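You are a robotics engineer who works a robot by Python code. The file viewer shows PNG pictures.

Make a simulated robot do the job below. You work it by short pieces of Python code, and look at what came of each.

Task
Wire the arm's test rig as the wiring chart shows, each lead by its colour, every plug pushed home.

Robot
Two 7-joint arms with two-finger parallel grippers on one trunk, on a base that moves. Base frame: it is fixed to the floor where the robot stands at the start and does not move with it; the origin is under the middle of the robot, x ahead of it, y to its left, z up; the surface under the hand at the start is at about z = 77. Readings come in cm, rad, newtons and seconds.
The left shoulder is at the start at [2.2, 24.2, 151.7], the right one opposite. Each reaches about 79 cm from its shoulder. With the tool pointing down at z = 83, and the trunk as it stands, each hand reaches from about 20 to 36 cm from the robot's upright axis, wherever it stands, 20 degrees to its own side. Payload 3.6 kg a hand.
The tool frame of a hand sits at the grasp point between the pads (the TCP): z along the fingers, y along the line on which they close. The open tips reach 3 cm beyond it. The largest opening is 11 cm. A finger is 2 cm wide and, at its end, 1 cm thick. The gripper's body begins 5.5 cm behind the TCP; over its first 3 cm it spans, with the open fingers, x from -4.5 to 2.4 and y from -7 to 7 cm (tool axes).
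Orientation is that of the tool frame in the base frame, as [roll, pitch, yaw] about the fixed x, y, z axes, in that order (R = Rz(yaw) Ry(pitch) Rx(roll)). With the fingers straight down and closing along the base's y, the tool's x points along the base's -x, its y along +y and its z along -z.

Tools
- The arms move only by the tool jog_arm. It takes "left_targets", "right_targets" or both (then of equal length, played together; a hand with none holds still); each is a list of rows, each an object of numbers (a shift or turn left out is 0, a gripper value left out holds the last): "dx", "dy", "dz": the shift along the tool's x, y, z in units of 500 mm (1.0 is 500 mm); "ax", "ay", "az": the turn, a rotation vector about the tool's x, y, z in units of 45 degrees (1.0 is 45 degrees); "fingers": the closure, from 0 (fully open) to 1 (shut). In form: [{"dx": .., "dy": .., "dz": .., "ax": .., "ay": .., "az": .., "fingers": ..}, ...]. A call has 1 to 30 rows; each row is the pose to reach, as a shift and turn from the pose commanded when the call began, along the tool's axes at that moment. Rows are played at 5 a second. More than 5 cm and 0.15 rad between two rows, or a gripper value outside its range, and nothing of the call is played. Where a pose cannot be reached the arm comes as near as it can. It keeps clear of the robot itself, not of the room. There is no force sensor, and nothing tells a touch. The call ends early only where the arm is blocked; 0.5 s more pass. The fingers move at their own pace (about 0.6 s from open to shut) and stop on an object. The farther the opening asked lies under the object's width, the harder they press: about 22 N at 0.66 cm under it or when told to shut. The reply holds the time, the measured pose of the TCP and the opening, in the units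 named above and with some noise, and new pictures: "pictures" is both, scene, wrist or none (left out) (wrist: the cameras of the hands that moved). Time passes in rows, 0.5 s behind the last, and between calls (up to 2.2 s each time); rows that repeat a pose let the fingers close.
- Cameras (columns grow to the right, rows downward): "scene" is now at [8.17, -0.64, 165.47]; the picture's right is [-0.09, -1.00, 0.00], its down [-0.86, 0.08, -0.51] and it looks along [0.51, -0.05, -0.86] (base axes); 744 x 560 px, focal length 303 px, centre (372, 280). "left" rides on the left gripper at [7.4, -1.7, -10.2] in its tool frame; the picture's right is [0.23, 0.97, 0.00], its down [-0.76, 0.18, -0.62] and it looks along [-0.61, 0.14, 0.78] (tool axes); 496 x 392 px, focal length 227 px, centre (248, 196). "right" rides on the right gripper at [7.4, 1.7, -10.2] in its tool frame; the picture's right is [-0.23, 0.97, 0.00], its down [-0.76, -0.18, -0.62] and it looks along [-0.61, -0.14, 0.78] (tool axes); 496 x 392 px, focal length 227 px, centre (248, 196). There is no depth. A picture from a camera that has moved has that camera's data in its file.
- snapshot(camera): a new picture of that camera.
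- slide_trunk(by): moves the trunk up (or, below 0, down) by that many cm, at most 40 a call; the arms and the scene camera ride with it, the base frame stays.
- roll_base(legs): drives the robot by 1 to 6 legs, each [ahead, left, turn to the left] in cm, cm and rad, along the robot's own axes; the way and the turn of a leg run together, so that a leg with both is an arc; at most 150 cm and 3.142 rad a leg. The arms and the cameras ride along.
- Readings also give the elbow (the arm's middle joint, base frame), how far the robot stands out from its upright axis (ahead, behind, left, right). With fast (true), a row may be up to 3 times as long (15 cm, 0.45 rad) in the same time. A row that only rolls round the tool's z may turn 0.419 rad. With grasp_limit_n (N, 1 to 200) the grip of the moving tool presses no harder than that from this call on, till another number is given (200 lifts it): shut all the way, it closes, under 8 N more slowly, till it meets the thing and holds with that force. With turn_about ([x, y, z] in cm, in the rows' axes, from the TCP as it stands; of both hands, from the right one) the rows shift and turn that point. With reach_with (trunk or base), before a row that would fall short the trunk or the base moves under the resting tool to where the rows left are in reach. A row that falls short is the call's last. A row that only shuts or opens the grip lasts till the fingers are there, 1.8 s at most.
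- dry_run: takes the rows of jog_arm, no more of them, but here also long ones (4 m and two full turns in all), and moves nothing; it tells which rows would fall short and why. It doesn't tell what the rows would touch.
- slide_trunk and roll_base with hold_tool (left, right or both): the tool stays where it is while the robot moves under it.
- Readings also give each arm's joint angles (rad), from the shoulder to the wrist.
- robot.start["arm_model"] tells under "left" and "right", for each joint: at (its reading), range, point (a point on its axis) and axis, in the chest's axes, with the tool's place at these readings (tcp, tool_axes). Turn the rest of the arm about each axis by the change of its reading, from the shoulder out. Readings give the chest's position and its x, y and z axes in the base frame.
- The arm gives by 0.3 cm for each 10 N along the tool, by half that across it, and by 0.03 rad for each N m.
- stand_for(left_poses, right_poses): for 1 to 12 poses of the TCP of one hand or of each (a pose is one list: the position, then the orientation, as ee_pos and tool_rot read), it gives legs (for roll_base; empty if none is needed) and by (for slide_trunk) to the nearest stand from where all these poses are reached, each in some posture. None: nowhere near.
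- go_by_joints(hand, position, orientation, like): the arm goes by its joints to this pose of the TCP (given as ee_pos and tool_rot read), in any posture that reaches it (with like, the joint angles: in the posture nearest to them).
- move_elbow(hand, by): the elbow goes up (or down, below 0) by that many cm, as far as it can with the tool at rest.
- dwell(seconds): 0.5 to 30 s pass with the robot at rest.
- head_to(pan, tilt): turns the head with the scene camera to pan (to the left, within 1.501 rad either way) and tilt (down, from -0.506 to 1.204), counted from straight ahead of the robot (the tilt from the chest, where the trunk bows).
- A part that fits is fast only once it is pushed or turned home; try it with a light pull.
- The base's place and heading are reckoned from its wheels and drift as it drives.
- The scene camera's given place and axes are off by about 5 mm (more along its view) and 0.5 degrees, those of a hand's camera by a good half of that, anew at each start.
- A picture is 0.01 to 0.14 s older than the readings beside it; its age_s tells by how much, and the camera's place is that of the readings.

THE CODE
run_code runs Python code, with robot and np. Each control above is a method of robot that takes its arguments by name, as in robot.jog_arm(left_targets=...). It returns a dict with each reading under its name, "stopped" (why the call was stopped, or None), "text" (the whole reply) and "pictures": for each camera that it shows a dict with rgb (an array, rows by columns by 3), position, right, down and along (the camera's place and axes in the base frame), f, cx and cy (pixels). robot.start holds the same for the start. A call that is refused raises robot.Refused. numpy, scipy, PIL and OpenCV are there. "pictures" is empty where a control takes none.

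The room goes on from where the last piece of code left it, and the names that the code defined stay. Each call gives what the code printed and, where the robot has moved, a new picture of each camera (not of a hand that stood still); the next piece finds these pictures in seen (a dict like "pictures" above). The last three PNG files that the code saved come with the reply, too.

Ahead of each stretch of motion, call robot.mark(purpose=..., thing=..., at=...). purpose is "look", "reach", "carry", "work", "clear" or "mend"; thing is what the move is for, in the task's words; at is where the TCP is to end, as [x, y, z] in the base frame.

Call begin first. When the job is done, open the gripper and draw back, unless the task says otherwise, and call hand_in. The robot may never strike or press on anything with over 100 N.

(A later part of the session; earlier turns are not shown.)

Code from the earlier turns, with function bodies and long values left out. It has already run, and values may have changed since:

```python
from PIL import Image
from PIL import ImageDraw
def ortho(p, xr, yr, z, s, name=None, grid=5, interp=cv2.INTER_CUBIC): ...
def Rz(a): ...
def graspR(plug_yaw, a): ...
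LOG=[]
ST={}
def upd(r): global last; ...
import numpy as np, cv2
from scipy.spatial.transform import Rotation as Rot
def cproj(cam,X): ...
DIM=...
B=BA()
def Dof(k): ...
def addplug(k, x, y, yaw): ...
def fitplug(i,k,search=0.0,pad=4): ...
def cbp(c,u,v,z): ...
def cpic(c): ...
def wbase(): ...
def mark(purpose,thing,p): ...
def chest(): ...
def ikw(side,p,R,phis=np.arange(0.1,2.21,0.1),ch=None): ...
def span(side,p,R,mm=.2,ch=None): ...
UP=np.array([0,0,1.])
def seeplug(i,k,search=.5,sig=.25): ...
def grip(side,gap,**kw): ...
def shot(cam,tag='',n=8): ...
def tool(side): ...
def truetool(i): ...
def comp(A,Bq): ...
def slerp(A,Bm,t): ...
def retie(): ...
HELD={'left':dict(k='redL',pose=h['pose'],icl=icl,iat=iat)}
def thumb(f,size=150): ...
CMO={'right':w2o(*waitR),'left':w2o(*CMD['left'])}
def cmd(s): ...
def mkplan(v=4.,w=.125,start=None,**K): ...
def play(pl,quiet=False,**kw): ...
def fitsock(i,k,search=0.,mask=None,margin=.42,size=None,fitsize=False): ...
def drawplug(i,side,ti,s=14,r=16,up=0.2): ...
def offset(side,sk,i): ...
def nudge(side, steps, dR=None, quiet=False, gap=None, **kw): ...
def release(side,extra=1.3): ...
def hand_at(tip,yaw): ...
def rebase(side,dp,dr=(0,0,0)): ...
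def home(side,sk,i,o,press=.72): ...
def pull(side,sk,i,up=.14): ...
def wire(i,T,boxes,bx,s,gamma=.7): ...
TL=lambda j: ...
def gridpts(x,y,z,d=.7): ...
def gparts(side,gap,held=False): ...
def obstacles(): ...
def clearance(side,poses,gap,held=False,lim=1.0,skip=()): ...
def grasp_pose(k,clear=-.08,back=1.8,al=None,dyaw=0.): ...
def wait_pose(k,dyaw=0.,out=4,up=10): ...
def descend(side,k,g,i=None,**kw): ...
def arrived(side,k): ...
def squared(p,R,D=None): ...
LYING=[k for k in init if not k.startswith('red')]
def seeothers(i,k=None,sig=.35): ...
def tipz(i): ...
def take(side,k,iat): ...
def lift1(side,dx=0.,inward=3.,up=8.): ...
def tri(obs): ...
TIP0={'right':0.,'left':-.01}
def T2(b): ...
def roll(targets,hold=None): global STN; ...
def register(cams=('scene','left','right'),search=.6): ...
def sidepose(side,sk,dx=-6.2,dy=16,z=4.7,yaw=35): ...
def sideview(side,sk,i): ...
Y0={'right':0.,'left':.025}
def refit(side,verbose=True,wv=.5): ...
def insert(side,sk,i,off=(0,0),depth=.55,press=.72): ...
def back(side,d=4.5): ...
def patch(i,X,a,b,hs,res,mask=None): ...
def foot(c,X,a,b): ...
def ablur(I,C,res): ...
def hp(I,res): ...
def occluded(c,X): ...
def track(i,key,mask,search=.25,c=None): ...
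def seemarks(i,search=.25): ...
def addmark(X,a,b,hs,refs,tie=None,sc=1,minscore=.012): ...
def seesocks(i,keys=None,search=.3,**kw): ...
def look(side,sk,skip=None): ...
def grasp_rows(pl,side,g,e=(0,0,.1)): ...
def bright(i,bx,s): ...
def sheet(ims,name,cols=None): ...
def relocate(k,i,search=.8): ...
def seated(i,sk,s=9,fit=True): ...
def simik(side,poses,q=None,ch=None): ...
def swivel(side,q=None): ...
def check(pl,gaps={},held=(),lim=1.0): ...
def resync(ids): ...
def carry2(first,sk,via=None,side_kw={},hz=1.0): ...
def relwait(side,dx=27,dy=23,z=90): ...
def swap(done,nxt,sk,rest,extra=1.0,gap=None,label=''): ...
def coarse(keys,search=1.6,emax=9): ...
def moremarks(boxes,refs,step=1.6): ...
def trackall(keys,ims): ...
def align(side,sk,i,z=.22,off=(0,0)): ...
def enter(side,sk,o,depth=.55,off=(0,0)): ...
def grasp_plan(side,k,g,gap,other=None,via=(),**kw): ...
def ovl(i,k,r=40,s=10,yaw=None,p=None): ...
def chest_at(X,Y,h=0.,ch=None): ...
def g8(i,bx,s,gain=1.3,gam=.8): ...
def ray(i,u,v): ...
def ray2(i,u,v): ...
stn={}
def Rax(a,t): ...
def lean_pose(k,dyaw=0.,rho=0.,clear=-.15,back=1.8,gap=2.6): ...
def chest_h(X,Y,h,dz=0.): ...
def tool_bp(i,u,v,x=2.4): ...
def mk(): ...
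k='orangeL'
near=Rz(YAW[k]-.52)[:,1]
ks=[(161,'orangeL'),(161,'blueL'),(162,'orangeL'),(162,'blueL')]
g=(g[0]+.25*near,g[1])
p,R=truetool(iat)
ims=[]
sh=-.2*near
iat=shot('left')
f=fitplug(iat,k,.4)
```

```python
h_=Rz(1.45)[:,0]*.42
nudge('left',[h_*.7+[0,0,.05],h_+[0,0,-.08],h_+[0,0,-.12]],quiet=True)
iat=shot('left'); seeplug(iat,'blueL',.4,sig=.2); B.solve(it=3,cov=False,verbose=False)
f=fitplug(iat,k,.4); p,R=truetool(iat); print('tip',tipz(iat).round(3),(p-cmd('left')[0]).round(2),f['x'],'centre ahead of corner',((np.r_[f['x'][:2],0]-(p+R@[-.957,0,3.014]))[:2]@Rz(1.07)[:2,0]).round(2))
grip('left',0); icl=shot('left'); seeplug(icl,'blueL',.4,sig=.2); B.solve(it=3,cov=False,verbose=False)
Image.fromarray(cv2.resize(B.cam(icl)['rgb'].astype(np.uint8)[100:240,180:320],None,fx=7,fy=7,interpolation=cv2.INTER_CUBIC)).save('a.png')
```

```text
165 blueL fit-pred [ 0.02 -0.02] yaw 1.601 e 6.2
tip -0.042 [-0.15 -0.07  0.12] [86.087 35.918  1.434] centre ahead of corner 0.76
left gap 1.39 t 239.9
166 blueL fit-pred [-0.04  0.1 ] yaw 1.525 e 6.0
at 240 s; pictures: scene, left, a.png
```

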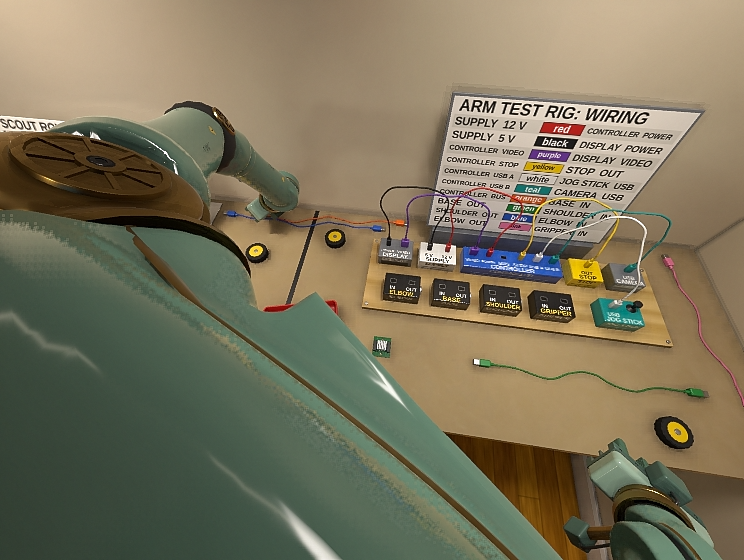

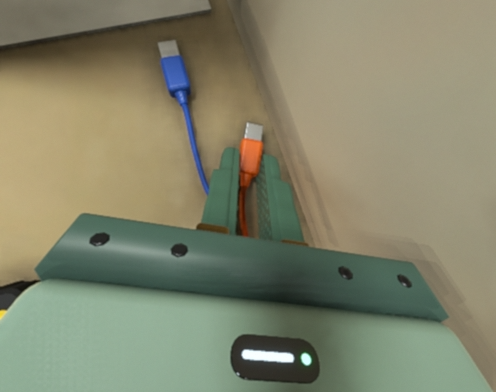

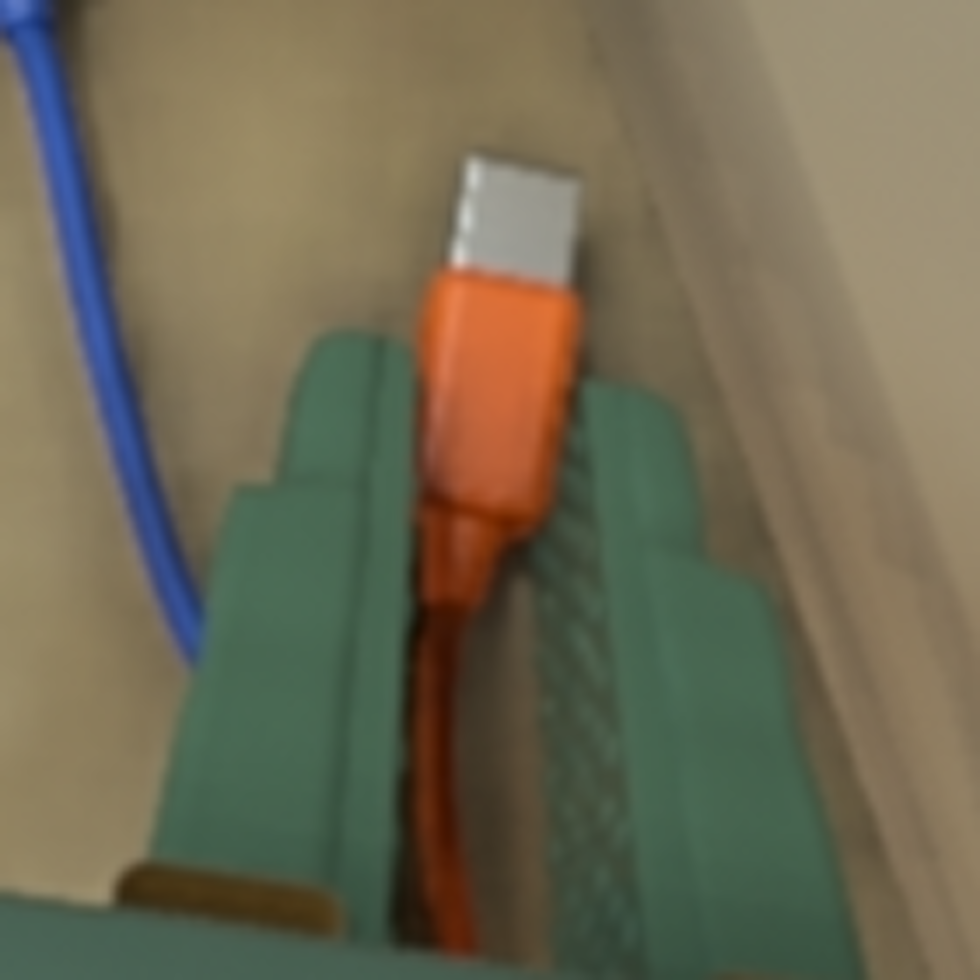

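```python
B.obs.pop((icl,'blueL')); B.obs.pop((163,'orangeL'),None); B.solve(it=3,cov=False,verbose=False)
p,R=truetool(icl); cn=p+R@[-.957,0,3.014]; hd=Rz(1.07)[:,0]; fr=cn+hd*2.15
addplug('orangeL2',fr[0],fr[1],1.07); retie(); LYING.remove('orangeL'); k='orangeL2'
if k in LYING: LYING.remove(k)
print(Dof(k),B[k])
HELD['left']=dict(k=k,iat=iat,icl=icl); refit('left')
for _ in range(2):
    q,Q=comp(truetool(icl),HELD['left']['pose']); B.obs[(icl,k)]=(*cproj(B.cam(icl),q-Q[:,0]*Dof(k)['L']/2),.25); B.solve(it=3,cov=False,verbose=False); refit('left')
print(HELD['left']['pose'],TIP0,Y0)
drawplug(icl,'left',icl,10,45,-.6).save('a.png')
```

```text
{'L': 2.29, 'W': 1.42, 'T': 1.04, 'nl': 1.2, 'nw': 1.2, 'nt': 0.72, 'cd': 0.35, 'round': False, 'r': 0.19, 'rd': 0.68} [86.276 36.097 77.586]
left orangeL2 tipz -0.045 -0.044 fit [0.165 0.042 0.02 ] e 6.5 y -0.017 skew -0.02 depth -2.259 axial 3.773
left orangeL2 tipz -0.045 -0.044 fit [0.003 0.041 0.022] e 6.4 y -0.016 skew -0.022 depth -2.259 axial 3.771
left orangeL2 tipz -0.045 -0.044 fit [0.006 0.042 0.021] e 6.5 y -0.017 skew -0.021 depth -2.259 axial 3.772
(array([1.065, 0.025, 4.266]), array([[ 0.706,  0.   ,  0.708],
       [ 0.   , -1.   , -0.   ],
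       [ 0.708,  0.   , -0.706]])) {'right': 0.0, 'left': -0.01} {'right': 0.0, 'left': 0.025}
at 240 s; pictures: a.png
```

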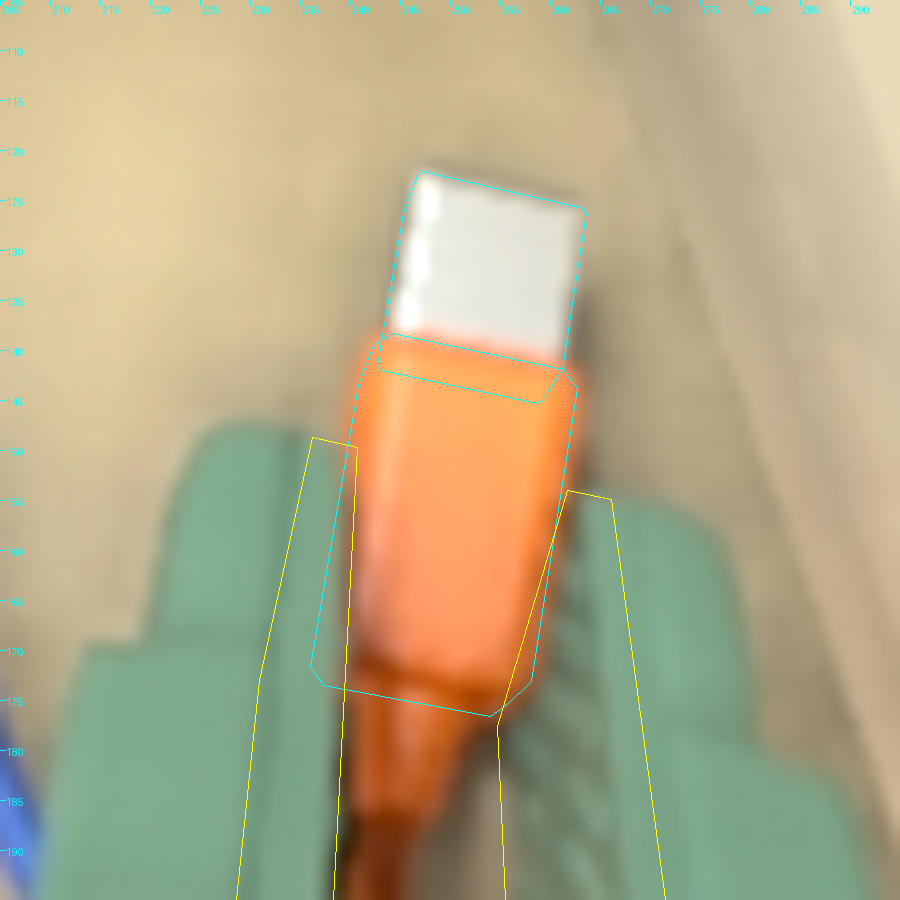

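```python
c=cmd('left'); R1=graspR(1.40,np.radians(45))
pl=mkplan(left=[(c[0]+[-.5,0,2.5],c[1]),(c[0]+[-2,-.5,9],slerp(c[1],R1,.8)),(np.array([82.6,33,106.]),R1)],v=3.)
print(check(pl,held=('left',),lim=2.5))
mark('carry','orange lead',pl['left']['poses'][-1][0]); play(pl)
j=shot('scene'); Image.fromarray(cv2.resize(B.cam(j)['rgb'].astype(np.uint8)[80:320,160:480],None,fx=5,fy=5,interpolation=cv2.INTER_CUBIC)).save('a.png')
```

```text
left clear {('body', 'backwall'): (1.25, 0), ('fing', 'table'): (0.51, 0), ('fing', 'backwall'): (2.15, 0), ('plug', 'table'): (0.52, 0)} span 0.1-2.2
  hands apart 68.2
12 rows: every row is in reach
   left elbow end [ 57.  34. 129.] Y range 23.0 34.0 zmin 118.0 margin 0.42 phi 1.76
True
left at [ 82.6  33.1 106.1] err [0.  0.1 0.1] [ 0.    -0.002  0.002] gap 1.39 q [ 1.48  1.64 -1.74  1.61  1.58 -2.05 -0.3 ] elb [ 57.  34. 129.] t 242.9
at 243 s; pictures: scene, left, a.png
```

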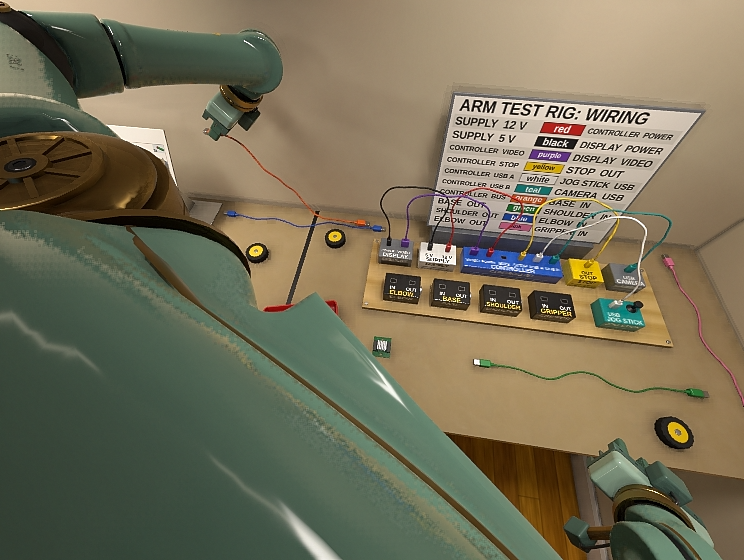

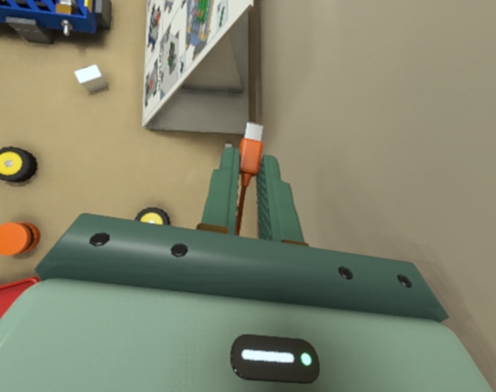

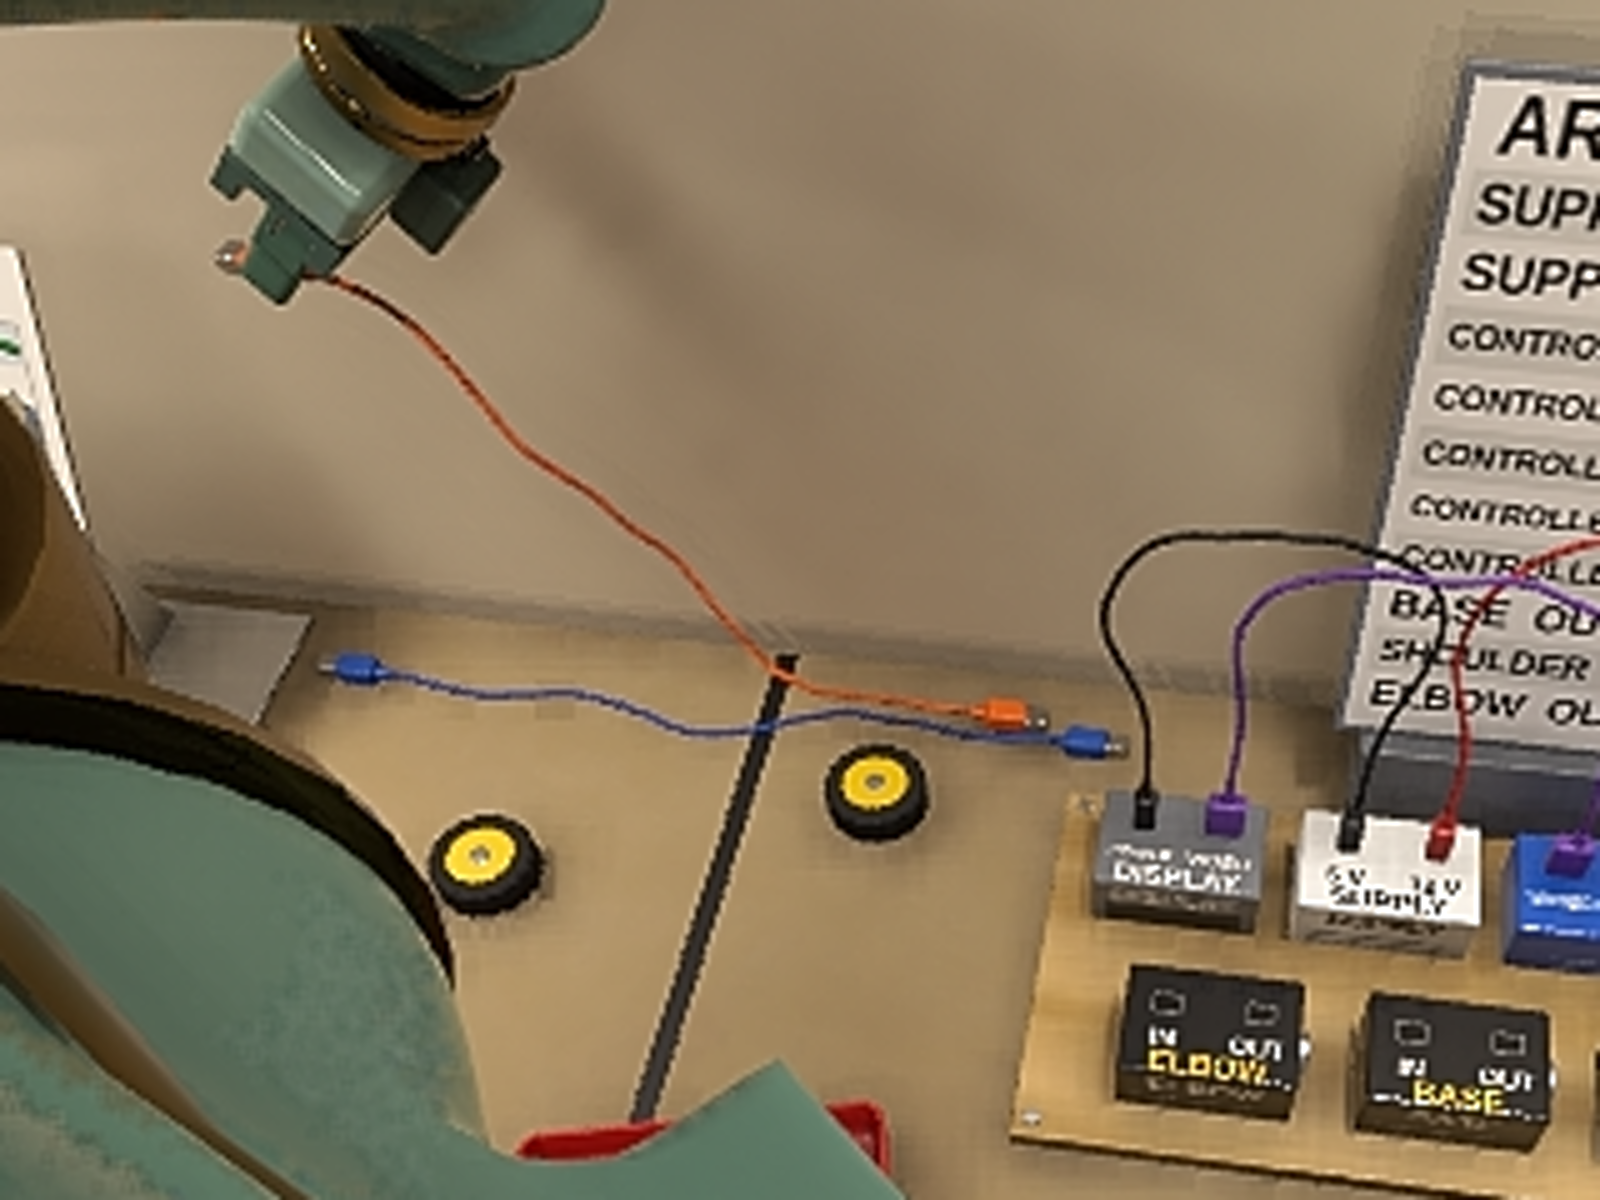

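```python
c=cmd('left'); R2=graspR(1.5,np.radians(50))
W=[(np.array([82.3,30,118.]),slerp(c[1],R2,.5)),(np.array([80,29,128.]),R2),(np.array([67,28,129.]),R2)]
pl=mkplan(left=W,v=3.2)
print(check(pl,held=('left',),lim=2.5))
S_=simik('left',pl['left']['poses'])
for v,p_ in list(zip(S_,pl['left']['poses']))[::2]+[(S_[-1],pl['left']['poses'][-1])]: print(v[0].round(2),v[1].round(0),v[2].round(0),p_[0].round(0),round(v[3],2))
for h in(-.7,-.35,0): print(h,span('left',*W[-1],ch=chest_at(17+h*0-4.5*(1+h/.7),-4+6*(1+h/.7),h)))
```

```text
left clear {('body', 'backwall'): (2.46, 0)} span 2.0-2.1
  hands apart 63.0
13 rows: every row is in reach
   left elbow end [ 47.  35. 147.] Y range 33.0 35.0 zmin 129.0 margin -0.07 phi 2.0
True
[ 1.49  1.64 -1.73  1.61  1.61 -2.09 -0.28] [ 57.  35. 129.] [ 80.  20. 120.] [ 83.  33. 107.] 0.78
[ 1.56  1.64 -1.62  1.66  1.78 -2.39 -0.15] [ 57.  35. 129.] [ 80.  18. 125.] [ 82.  31. 112.] 0.47
[ 1.59  1.62 -1.47  1.68  2.21 -2.93  0.23] [ 58.  34. 130.] [ 80.  16. 131.] [ 82.  30. 118.] -0.07
[ 0.26  1.84 -0.21  1.7   2.35 -2.79  0.19] [ 57.  33. 138.] [ 79.  15. 137.] [ 81.  29. 125.] 0.07
[ 0.37  2.05 -0.34  1.87  2.5  -2.72  0.24] [ 54.  33. 143.] [ 75.  14. 141.] [ 76.  29. 128.] 0.15
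[ 0.53  2.2  -0.48  2.12  2.58 -2.64  0.3 ] [ 49.  34. 146.] [ 69.  14. 141.] [ 70.  28. 129.] 0.23
[ 0.58  2.27 -0.51  2.22  2.62 -2.61  0.31] [ 47.  35. 147.] [ 66.  13. 141.] [ 67.  28. 129.] 0.25
[ 0.58  2.27 -0.51  2.22  2.62 -2.61  0.31] [ 47.  35. 147.] [ 66.  13. 141.] [ 67.  28. 129.] 0.25
-0.7 2.0-2.1
-0.35 -
0 2.2-2.2
at 243 s; pictures: scene
```

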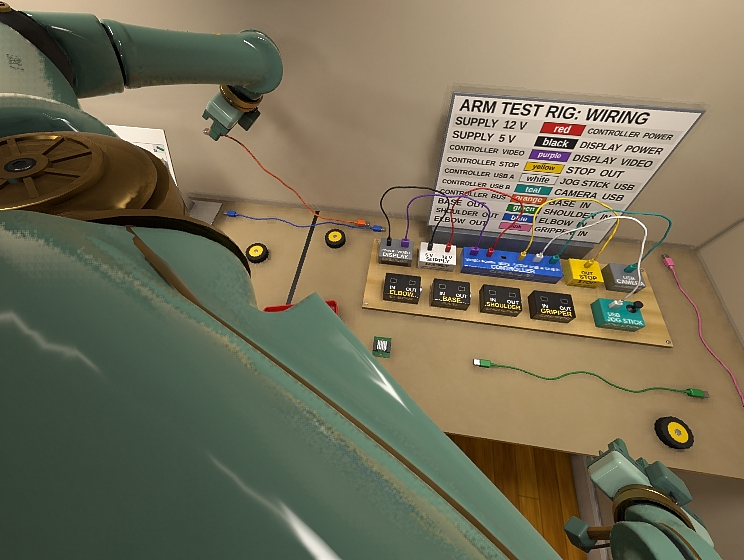

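```python
def best(side,p,R,ch):
    s=ikw(side,np.array(p,float),R,ch=ch); s=[a for a in s if a[1]>.15]
    if not s: return '-'
    m=max(s,key=lambda a:a[1]); return f'{s[0][0]:.1f}-{s[-1][0]:.1f}({m[1]:.2f}@{m[0]:.1f})'
ch0=chest()
print('high, here')
for P_ in[(82,31,118),(79,29,127),(66,24,128)]:
    for hd in(.5,.8,1.1):
        print(P_,hd,[best('left',P_,graspR(hd,np.radians(al)),ch0) for al in(45,65,85,110)])
print('landing')
for bs in[(12.5,2,0),(10,-5,0),(10,-12,0)]:
  for P_ in[(44,-6,121),(44,2,121)]:
    for hd in(.6,.9,1.2):
        print(bs,P_,hd,[best('left',P_,graspR(hd,np.radians(al)),chest_at(*bs)) for al in(45,65,85,110)])
```

```text
high, here
(82, 31, 118) 0.5 ['0.1-2.2(0.48@0.5)', '0.1-2.2(0.33@0.1)', '0.1-2.2(0.31@0.1)', '0.1-2.2(0.49@0.1)']
(82, 31, 118) 0.8 ['0.1-2.2(0.53@1.2)', '0.1-2.2(0.40@0.1)', '0.1-2.2(0.39@0.1)', '0.1-2.1(0.56@0.1)']
(82, 31, 118) 1.1 ['1.2-2.2(0.64@1.6)', '0.1-2.2(0.55@0.1)', '0.1-2.2(0.56@0.1)', '0.1-1.4(0.71@0.2)']
(79, 29, 127) 0.5 ['0.8-2.0(0.40@1.0)', '0.1-2.1(0.21@0.1)', '-', '0.1-2.2(0.21@0.1)']
(79, 29, 127) 0.8 ['1.2-2.2(0.46@1.4)', '0.1-2.2(0.28@0.1)', '0.1-2.2(0.21@0.1)', '0.1-1.9(0.29@0.1)']
(79, 29, 127) 1.1 ['1.5-2.2(0.56@1.7)', '0.1-2.2(0.43@1.9)', '0.1-2.2(0.38@0.1)', '0.1-1.2(0.45@0.1)']
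(66, 24, 128) 0.5 ['-', '-', '-', '-']
(66, 24, 128) 0.8 ['-', '-', '-', '-']
(66, 24, 128) 1.1 ['-', '-', '-', '-']
landing
(12.5, 2, 0) (44, -6, 121) 0.6 ['-', '-', '-', '-']
(12.5, 2, 0) (44, -6, 121) 0.9 ['-', '-', '-', '-']
(12.5, 2, 0) (44, -6, 121) 1.2 ['-', '-', '-', '-']
(12.5, 2, 0) (44, 2, 121) 0.6 ['2.1-2.2(0.27@2.2)', '-', '-', '0.1-0.6(0.23@0.5)']
(12.5, 2, 0) (44, 2, 121) 0.9 ['-', '-', '-', '-']
(12.5, 2, 0) (44, 2, 121) 1.2 ['-', '-', '-', '-']
(10, -5, 0) (44, -6, 121) 0.6 ['2.0-2.2(0.28@2.1)', '-', '-', '0.3-0.6(0.22@0.6)']
(10, -5, 0) (44, -6, 121) 0.9 ['-', '-', '-', '-']
(10, -5, 0) (44, -6, 121) 1.2 ['-', '-', '-', '-']
(10, -5, 0) (44, 2, 121) 0.6 ['2.0-2.2(0.27@2.1)', '-', '0.2-0.3(0.21@0.3)', '0.1-0.7(0.39@0.4)']
(10, -5, 0) (44, 2, 121) 0.9 ['2.2-2.2(0.21@2.2)', '-', '-', '0.1-0.5(0.29@0.4)']
(10, -5, 0) (44, 2, 121) 1.2 ['-', '-', '-', '0.3-0.3(0.17@0.3)']
(10, -12, 0) (44, -6, 121) 0.6 ['2.0-2.2(0.30@2.1)', '-', '0.2-0.3(0.19@0.3)', '0.1-0.7(0.40@0.5)']
(10, -12, 0) (44, -6, 121) 0.9 ['2.2-2.2(0.20@2.2)', '-', '-', '0.1-0.5(0.26@0.4)']
(10, -12, 0) (44, -6, 121) 1.2 ['-', '-', '-', '-']
(10, -12, 0) (44, 2, 121) 0.6 ['-', '-', '-', '0.1-0.7(0.19@0.1)']
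(10, -12, 0) (44, 2, 121) 0.9 ['2.1-2.2(0.22@2.1)', '-', '0.1-0.2(0.23@0.2)', '0.1-0.6(0.37@0.2)']
(10, -12, 0) (44, 2, 121) 1.2 ['-', '-', '-', '0.1-0.4(0.34@0.3)']
at 243 s; pictures: none, as the robot has not moved
```

```python
def chest_z(X,Y,h,z):
    t=(151.76-z)/22; pitch=-.004+.07*t; off=-.3+2.4*t if t>0 else -.3
    if t<0: pitch=-.004
    return np.r_[X,Y,0]+Rz(h)@[off,0,z],Rz(h)@Rot.from_rotvec([0,pitch,0]).as_matrix()
for z in(151.7,158):
  ch=chest_z(17.1,-4.2,-.71,z); print('z',z)
  for P_ in[(82.6,33,128),(68,24,129),(62,14,129),(58,0,129)]:
    for hd in(.8,1.1,1.4):
        print(P_,hd,[best('left',P_,graspR(hd,np.radians(al)),ch) for al in(25,45)])
  for bs in[(12.5,2,0),(12.5,-4,0)]:
    for P_ in[(66,24,129),(44,-6,121),(44,2,121),(43,22,92)]:
      for hd in(1.,1.3,1.55):
        print(bs,P_,hd,[best('left',P_,graspR(hd,np.radians(al)),chest_z(*bs,z)) for al in(25,45)])
```

```text
z 151.7
(82.6, 33, 128) 0.8 ['0.1-2.2(0.78@1.8)', '0.1-2.2(0.71@0.1)']
(82.6, 33, 128) 1.1 ['0.1-2.2(0.85@1.8)', '0.1-2.2(0.83@1.9)']
(82.6, 33, 128) 1.4 ['0.1-2.2(0.93@1.8)', '0.1-2.2(0.80@1.8)']
(68, 24, 129) 0.8 ['1.1-2.2(0.19@1.1)', '-']
(68, 24, 129) 1.1 ['1.3-2.2(0.25@1.3)', '1.6-2.2(0.19@1.7)']
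(68, 24, 129) 1.4 ['1.4-2.2(0.34@1.5)', '1.8-2.2(0.33@1.9)']
(62, 14, 129) 0.8 ['-', '-']
(62, 14, 129) 1.1 ['-', '-']
(62, 14, 129) 1.4 ['-', '1.9-2.2(0.21@2.1)']
(58, 0, 129) 0.8 ['-', '1.9-2.1(0.16@1.9)']
(58, 0, 129) 1.1 ['1.5-2.2(0.18@1.6)', '1.9-2.2(0.30@1.9)']
(58, 0, 129) 1.4 ['1.5-2.2(0.27@1.6)', '1.9-2.2(0.28@2.0)']
(12.5, 2, 0) (66, 24, 129) 1.0 ['0.8-2.2(0.86@1.6)', '0.1-2.2(0.69@1.8)']
(12.5, 2, 0) (66, 24, 129) 1.3 ['1.1-2.2(0.82@1.7)', '0.1-2.2(0.61@1.9)']
(12.5, 2, 0) (66, 24, 129) 1.55 ['1.2-2.2(0.73@1.8)', '1.6-2.2(0.53@2.0)']
(12.5, 2, 0) (44, -6, 121) 1.0 ['1.2-1.4(0.17@1.2)', '-']
(12.5, 2, 0) (44, -6, 121) 1.3 ['-', '-']
(12.5, 2, 0) (44, -6, 121) 1.55 ['-', '-']
(12.5, 2, 0) (44, 2, 121) 1.0 ['1.3-2.2(0.41@1.5)', '1.7-1.8(0.19@1.7)']
(12.5, 2, 0) (44, 2, 121) 1.3 ['1.3-2.2(0.38@1.5)', '1.7-1.7(0.16@1.7)']
(12.5, 2, 0) (44, 2, 121) 1.55 ['1.3-2.2(0.38@1.5)', '-']
(12.5, 2, 0) (43, 22, 92) 1.0 ['0.1-2.0(0.83@1.2)', '0.1-1.9(0.66@1.0)']
(12.5, 2, 0) (43, 22, 92) 1.3 ['0.1-2.0(0.78@1.2)', '0.1-1.9(0.57@1.1)']
(12.5, 2, 0) (43, 22, 92) 1.55 ['0.1-2.1(0.75@1.2)', '0.1-2.0(0.49@1.1)']
(12.5, -4, 0) (66, 24, 129) 1.0 ['0.1-2.2(0.92@1.6)', '0.1-2.2(0.75@1.7)']
(12.5, -4, 0) (66, 24, 129) 1.3 ['1.0-2.2(0.83@1.7)', '0.1-2.2(0.64@1.8)']
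(12.5, -4, 0) (66, 24, 129) 1.55 ['1.1-2.2(0.77@1.7)', '1.5-2.2(0.59@1.9)']
(12.5, -4, 0) (44, -6, 121) 1.0 ['1.3-2.1(0.35@1.4)', '-']
(12.5, -4, 0) (44, -6, 121) 1.3 ['1.3-2.1(0.33@1.4)', '-']
(12.5, -4, 0) (44, -6, 121) 1.55 ['1.3-2.1(0.32@1.4)', '-']
(12.5, -4, 0) (44, 2, 121) 1.0 ['1.3-2.2(0.55@1.6)', '1.7-2.2(0.34@1.8)']
(12.5, -4, 0) (44, 2, 121) 1.3 ['1.4-2.2(0.56@1.6)', '1.7-2.2(0.32@1.8)']
(12.5, -4, 0) (44, 2, 121) 1.55 ['1.4-2.2(0.55@1.6)', '1.7-2.2(0.31@1.8)']
(12.5, -4, 0) (43, 22, 92) 1.0 ['0.1-2.1(0.98@1.4)', '0.1-2.0(0.82@1.2)']
(12.5, -4, 0) (43, 22, 92) 1.3 ['0.1-2.1(0.93@1.4)', '0.1-2.0(0.73@1.2)']
(12.5, -4, 0) (43, 22, 92) 1.55 ['0.1-2.1(0.89@1.4)', '0.1-2.1(0.66@1.2)']
z 158
(82.6, 33, 128) 0.8 ['0.1-2.2(0.89@0.9)', '0.1-2.2(0.80@0.3)']
(82.6, 33, 128) 1.1 ['0.1-2.2(0.92@2.0)', '0.1-2.2(0.92@2.0)']
(82.6, 33, 128) 1.4 ['0.1-2.2(1.01@1.9)', '0.1-2.1(0.99@1.9)']
(68, 24, 129) 0.8 ['0.6-2.2(0.26@0.8)', '0.1-2.2(0.18@0.1)']
(68, 24, 129) 1.1 ['1.0-2.2(0.32@1.2)', '0.1-2.2(0.29@0.1)']
(68, 24, 129) 1.4 ['1.2-2.2(0.40@1.4)', '0.1-2.2(0.43@1.9)']
(62, 14, 129) 0.8 ['-', '-']
(62, 14, 129) 1.1 ['-', '1.8-1.9(0.18@1.8)']
(62, 14, 129) 1.4 ['1.4-2.2(0.21@1.5)', '1.8-2.0(0.31@1.9)']
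(58, 0, 129) 0.8 ['1.4-2.0(0.17@1.4)', '1.8-2.1(0.26@1.9)']
(58, 0, 129) 1.1 ['1.4-2.1(0.25@1.5)', '1.8-2.1(0.39@1.9)']
(58, 0, 129) 1.4 ['1.4-2.1(0.33@1.5)', '1.7-2.2(0.44@1.9)']
(12.5, 2, 0) (66, 24, 129) 1.0 ['0.1-2.2(0.89@1.5)', '0.1-2.2(0.76@1.7)']
(12.5, 2, 0) (66, 24, 129) 1.3 ['0.1-2.2(0.81@1.6)', '0.1-2.2(0.66@1.8)']
(12.5, 2, 0) (66, 24, 129) 1.55 ['0.1-2.2(0.75@1.6)', '0.1-2.2(0.55@1.8)']
(12.5, 2, 0) (44, -6, 121) 1.0 ['0.9-1.3(0.17@1.0)', '-']
(12.5, 2, 0) (44, -6, 121) 1.3 ['-', '-']
(12.5, 2, 0) (44, -6, 121) 1.55 ['-', '-']
(12.5, 2, 0) (44, 2, 121) 1.0 ['1.1-2.1(0.42@1.3)', '1.5-1.7(0.18@1.5)']
(12.5, 2, 0) (44, 2, 121) 1.3 ['1.1-2.1(0.39@1.3)', '-']
(12.5, 2, 0) (44, 2, 121) 1.55 ['1.1-2.1(0.37@1.3)', '-']
(12.5, 2, 0) (43, 22, 92) 1.0 ['0.1-2.0(0.67@1.2)', '0.1-1.8(0.43@1.0)']
(12.5, 2, 0) (43, 22, 92) 1.3 ['0.1-2.0(0.61@1.2)', '-']
(12.5, 2, 0) (43, 22, 92) 1.55 ['0.1-2.0(0.55@1.2)', '-']
(12.5, -4, 0) (66, 24, 129) 1.0 ['0.1-2.2(0.97@1.5)', '0.1-2.2(0.81@1.6)']
(12.5, -4, 0) (66, 24, 129) 1.3 ['0.1-2.2(0.92@1.6)', '0.1-2.2(0.70@1.7)']
(12.5, -4, 0) (66, 24, 129) 1.55 ['0.1-2.2(0.83@1.6)', '0.1-2.2(0.66@1.8)']
(12.5, -4, 0) (44, -6, 121) 1.0 ['1.0-2.0(0.36@1.2)', '-']
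(12.5, -4, 0) (44, -6, 121) 1.3 ['1.1-2.0(0.33@1.2)', '-']
(12.5, -4, 0) (44, -6, 121) 1.55 ['1.1-2.0(0.31@1.2)', '-']
(12.5, -4, 0) (44, 2, 121) 1.0 ['1.1-2.2(0.58@1.5)', '1.6-2.1(0.34@1.7)']
(12.5, -4, 0) (44, 2, 121) 1.3 ['1.2-2.2(0.55@1.5)', '1.6-2.1(0.31@1.7)']
(12.5, -4, 0) (44, 2, 121) 1.55 ['1.2-2.2(0.54@1.5)', '1.6-2.1(0.30@1.7)']
(12.5, -4, 0) (43, 22, 92) 1.0 ['0.1-2.2(0.82@1.4)', '0.1-2.0(0.62@1.2)']
(12.5, -4, 0) (43, 22, 92) 1.3 ['0.1-2.2(0.76@1.4)', '0.1-2.0(0.47@1.2)']
(12.5, -4, 0) (43, 22, 92) 1.55 ['0.1-2.2(0.71@1.4)', '-']
at 243 s; pictures: none, as the robot has not moved
```

```python
bs_={}
for l in LOG: pass
def basexy(i_):
    s=stn[B.cam(i_)['st']]; return s
b=wbase(); print(B.cam(134)['p']-[10.494,13.946,0],B.cam(155)['p']-[17.793,-36.702,0])
offc=(B.cam(134)['p']-[10.494,13.946,0])[:2]
ims=[]
for i_,bx in((101,(0,110,220,300)),(104,(276,110,496,300)),(58,(0,90,220,280)),(56,(276,80,496,270))):
    ims.append(g8(i_,bx,4,1.2,.75))
sheet(ims,'a.png',2)
print([(i_,(basexy(i_)[:2]-offc).round(1)) for i_ in(101,104,58,56)])
```

```text
[ 12.157  -1.025 143.649] [ 12.036  -1.021 143.663]
[(101, array([11.2, 64.8])), (104, array([11.2, 64.8])), (58, array([13.8, -9.8])), (56, array([13.8, -9.8]))]
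at 243 s; pictures: a.png
```

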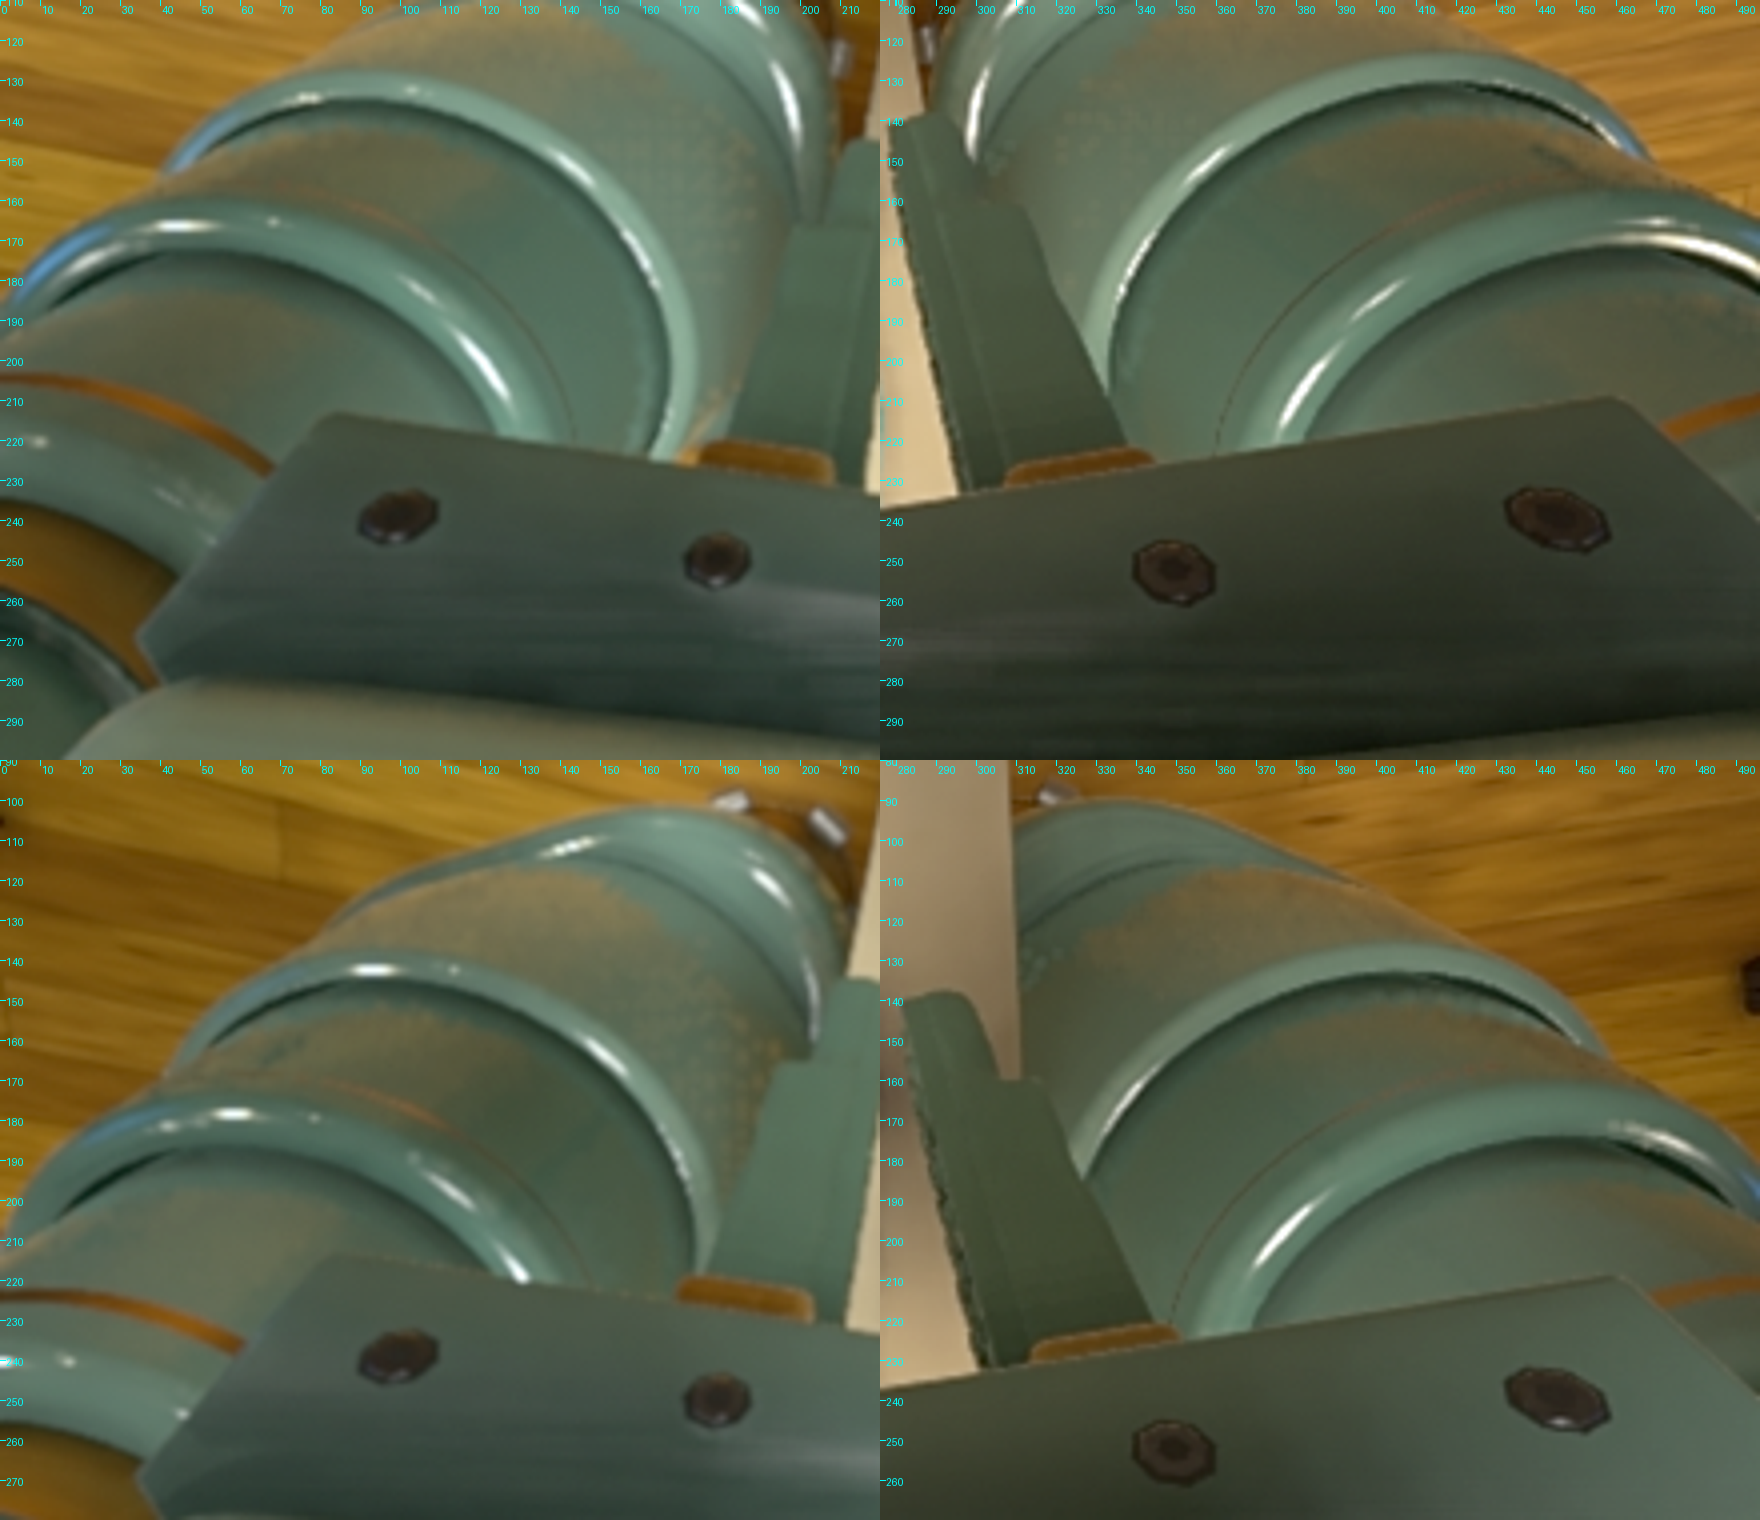

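```python
from scipy.optimize import least_squares
rings={'base':{101:[(185,105),(203,122),(209,143)],58:[(135,107),(165,101),(195,110),(208,128)],56:[(315,92),(340,89),(370,98)],104:[(290,135),(297,113)]},
'low':{101:[(41,151),(60,135),(93,128),(130,136),(158,157),(172,185),(174,205)],104:[(327,188),(337,160),(370,132),(414,123),(445,130),(467,150)],58:[(45,161),(65,144),(97,137),(135,146),(163,166),(178,195)],56:[(325,176),(350,148),(402,126),(435,132),(456,151)]},
'mid':{101:[(1,184),(20,167),(52,159),(90,166),(120,187),(138,220)],104:[(366,222),(385,186),(420,164),(462,156),(494,161)],58:[(3,202),(25,181),(63,173),(105,182),(138,210)],56:[(355,222),(380,185),(420,166),(452,161),(485,172)]},
'top':{101:[(0,203),(30,207),(55,217),(68,226)],104:[(472,217),(495,209)],58:[(0,222),(30,224),(60,234)],56:[(470,213),(495,209)]}}
for n,o in rings.items():
    def f_(x):
        out=[]
        for i_,pts in o.items():
            c0=basexy(i_)[:2]-offc+[x[2],0]
            for u,v in pts: out.append(np.linalg.norm(cbp(B.cam(i_),u,v,x[1])[:2]-c0)-x[0])
        return np.r_[out,x[2]*.3]
    s=least_squares(f_,[15,60,0]); print(n,s.x.round(1),np.std(s.fun).round(2))
```

```text
base [ 38.  104.3  -0.8] 0.41
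low [15.5 52.   0.3] 0.36
mid [12.  65.1  0.2] 0.31
top [  6.4  58.3 -10.5] 2.05
at 243 s; pictures: none, as the robot has not moved
```

```python
def trunk(by,hold=None):
    z0=ST['chest position'][2]; old={s:cmd(s) for s in CMO}
    r=upd(robot.slide_trunk(by=by,**({'hold_tool':hold} if hold else {}))); dz=ST['chest position'][2]-z0
    for s in CMO:
        if hold not in(s,'both'): CMO[s]=(CMO[s][0]+dz*UP,CMO[s][1])
        p,R=tool(s); print(s,p.round(2),'err',(p-cmd(s)[0]).round(2),Rot.from_matrix(R@cmd(s)[1].T).as_rotvec().round(3),np.round(ST[s+'_joint angles'],2))
    print('dz',round(dz,2),chest()[0].round(1),ST['time']); return r
mark('carry','orange lead',cmd('left')[0]+22*UP)
r=trunk(22)
j=shot('scene'); Image.fromarray(cv2.resize(B.cam(j)['rgb'].astype(np.uint8)[80:320,160:480],None,fx=5,fy=5,interpolation=cv2.INTER_CUBIC)).save('a.png')
```

```text
right [ 32.92 -43.57 113.46] err [-0.11  0.17 -0.28] [ 0.003  0.001 -0.001] [-0.26  0.14 -0.25  2.16  0.2  -1.34  0.7 ]
left [ 82.64  32.99 127.95] err [ 0.04 -0.01 -0.28] [ 0.    -0.003  0.001] [ 0.91  1.57 -1.23  1.53  1.59 -2.05 -0.3 ]
dz 22.23 [ 17.4  -4.5 151.8] 246.2
at 247 s; pictures: scene, right, left, a.png
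```

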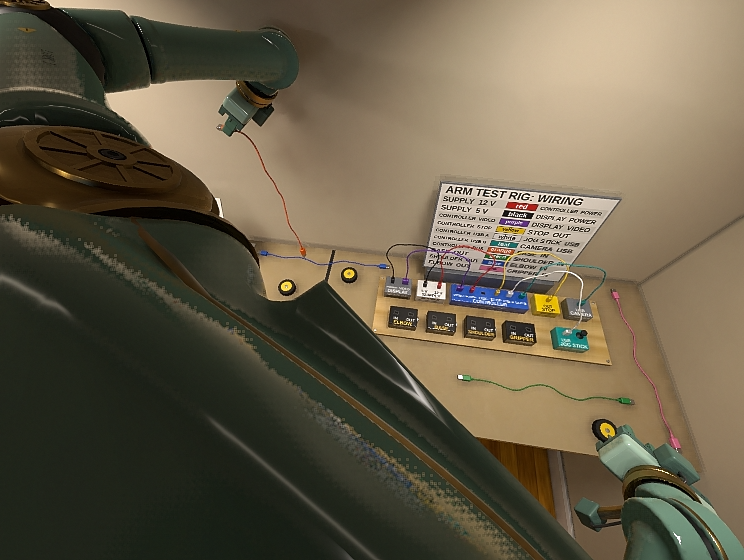

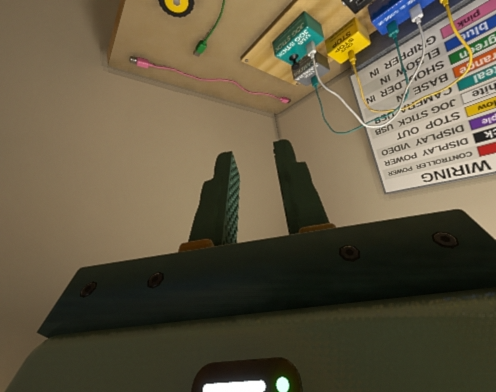

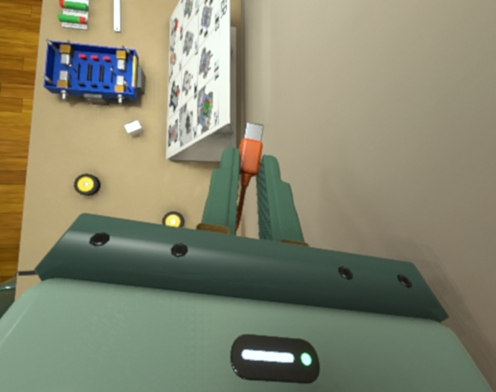

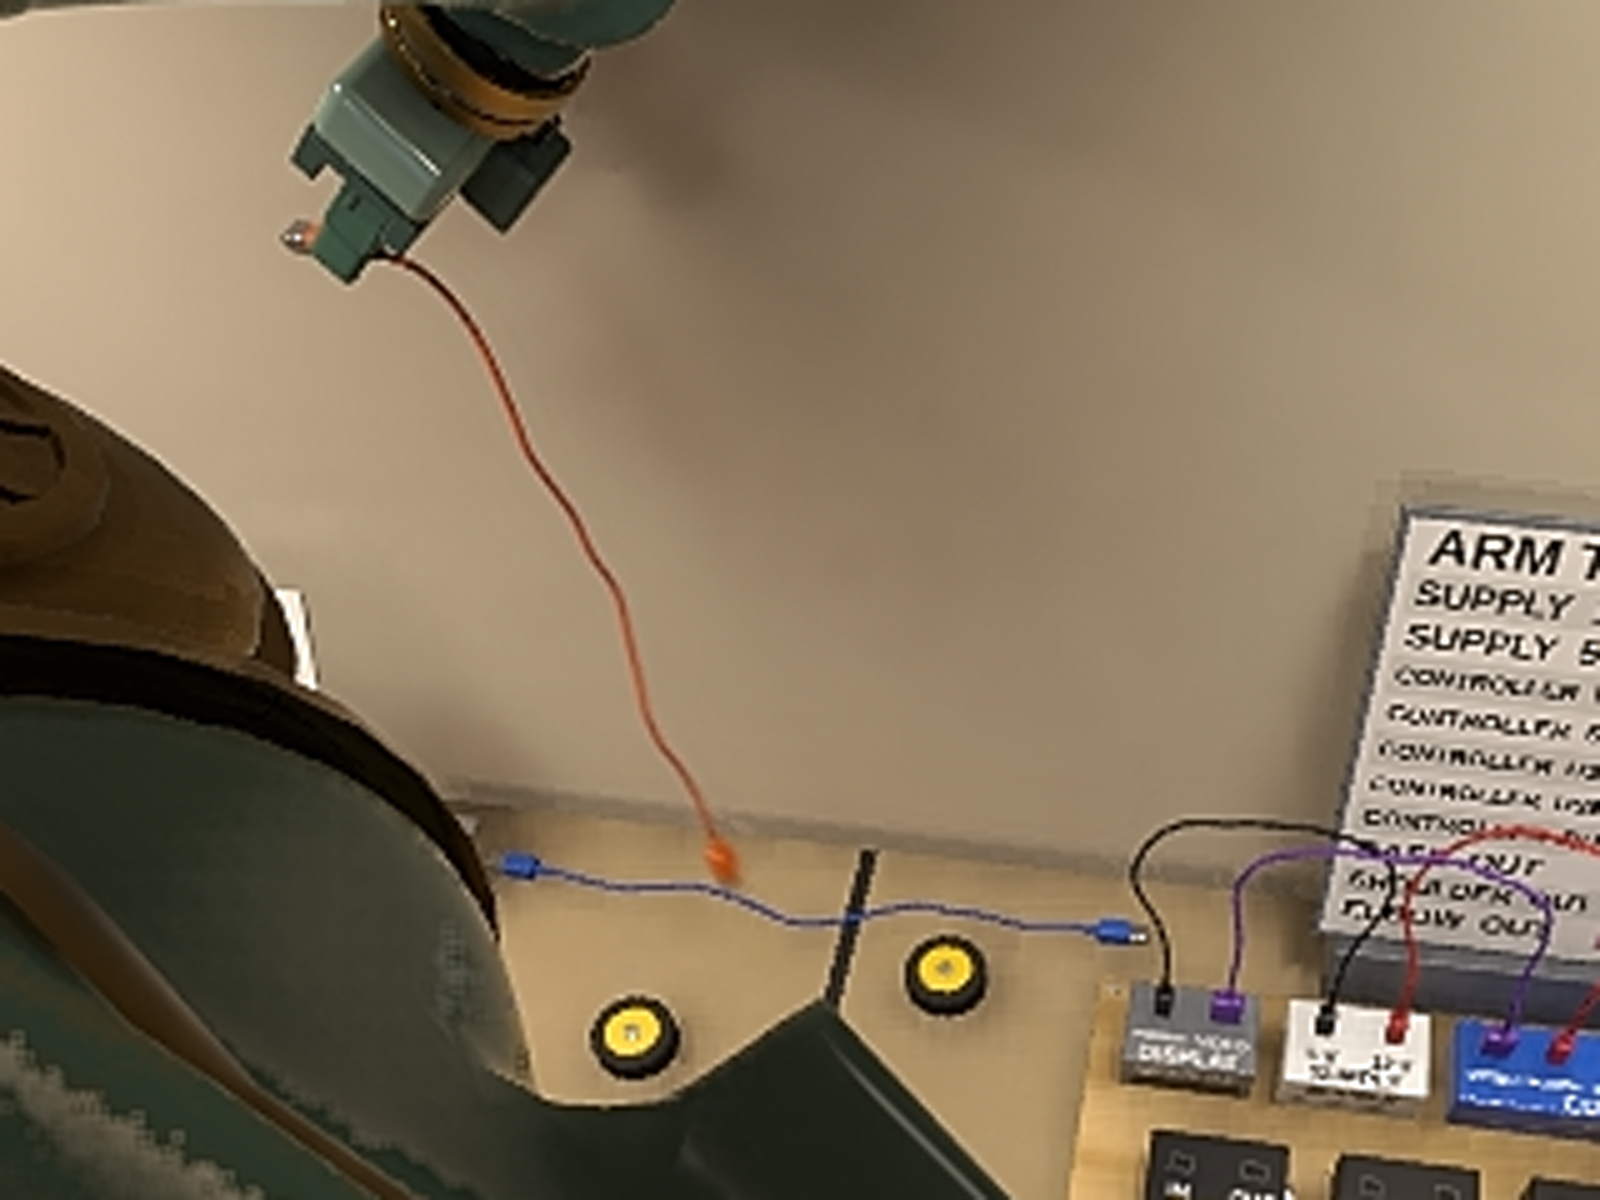

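```python
for s in CMO: CMO[s]=(CMO[s][0]-.22*UP,CMO[s][1])
def onplane(i,u,v,ax,val):
    p,d=ray2(i,u,v); return p+d*(val-p[ax])/d[ax]
for X in(80,82,84): print(onplane(j,160+735/5,80+880/5,0,X).round(1))
c=cmd('left'); R2=graspR(1.45,np.radians(33)); W=[(np.array([67,27,128.]),R2)]
pl=mkplan(left=W,v=2.5); print(check(pl,held=('left',),lim=2.5))
S_=simik('left',pl['left']['poses']); q=S_[-1][0]; print(q.round(2),S_[-1][1].round(0))
for t in np.linspace(0,1,6):
    v=simik('left',[W[-1]],q,chest_at(17.1-4.6*t,-4.2+1.2*t,-.71*(1-t)))[-1]; q=v[0]; print(q.round(2),v[1].round(0),round(v[3],2))
ch=chest_at(12.5,-3,0)
p3=mkplan(start={'left':W[-1]},left=[(np.array([52,10,128.]),graspR(1.5,np.radians(27))),(np.array([44,-1,126.]),graspR(1.55,np.radians(25)))],v=2.5)
S_=simik('left',p3['left']['poses'],q,ch)
for v in S_[::3]+S_[-1:]: print(v[0].round(2),v[1].round(0),v[2].round(0),round(v[3],2))
```

```text
[80.  25.1 84.3]
[82.  26.2 81.3]
[84.  27.3 78.3]
  left clear {} span 1.5-2.2
  hands apart 58.0
9 rows: every row is in reach
   left elbow end [ 51.  39. 156.] Y range 35.0 39.0 zmin 151.0 margin 0.31 phi 1.94
True
[ 0.87  1.85 -1.29  2.2   1.83 -1.99  0.13] [ 51.  39. 156.]
[ 0.87  1.86 -1.29  2.21  1.83 -1.99  0.13] [ 52.  39. 156.] 0.31
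[ 0.85  1.57 -1.12  2.08  1.94 -2.28  0.22] [ 50.  40. 151.] 0.44
[ 0.9   1.28 -1.03  1.92  2.05 -2.6   0.33] [ 48.  40. 146.] 0.27
[ 1.    0.99 -1.04  1.74  2.09 -2.81  0.37] [ 46.  38. 143.] 0.05
[ 1.04  0.71 -1.    1.53  2.   -2.91  0.29] [ 44.  36. 140.] -0.05
[ 0.96  0.32 -0.69  1.27  1.57 -2.97 -0.01] [ 41.  29. 136.] -0.1
[ 0.98  0.34 -0.74  1.29  1.72 -3.06  0.13] [ 41.  30. 137.] [ 65.  16. 144.] -0.2
[ 1.2   0.48 -1.24  1.5   2.15 -2.9   0.47] [ 42.  33. 142.] [ 61.  12. 144.] -0.04
[ 1.32  0.46 -1.46  1.67  2.31 -2.78  0.69] [ 43.  32. 145.] [ 56.   7. 145.] 0.09
[ 1.39  0.36 -1.57  1.77  2.39 -2.67  0.87] [ 44.  30. 146.] [ 52.   2. 145.] 0.19
[ 1.4   0.21 -1.63  1.8   2.42 -2.58  1.02] [ 45.  25. 146.] [ 48.  -4. 144.] 0.28
[ 1.39  0.06 -1.67  1.76  2.43 -2.52  1.13] [ 46.  20. 146.] [ 44.  -9. 143.] 0.34
[ 1.39  0.04 -1.67  1.76  2.42 -2.51  1.14] [ 46.  20. 146.] [ 44.  -9. 143.] 0.35
at 250 s; pictures: scene
```

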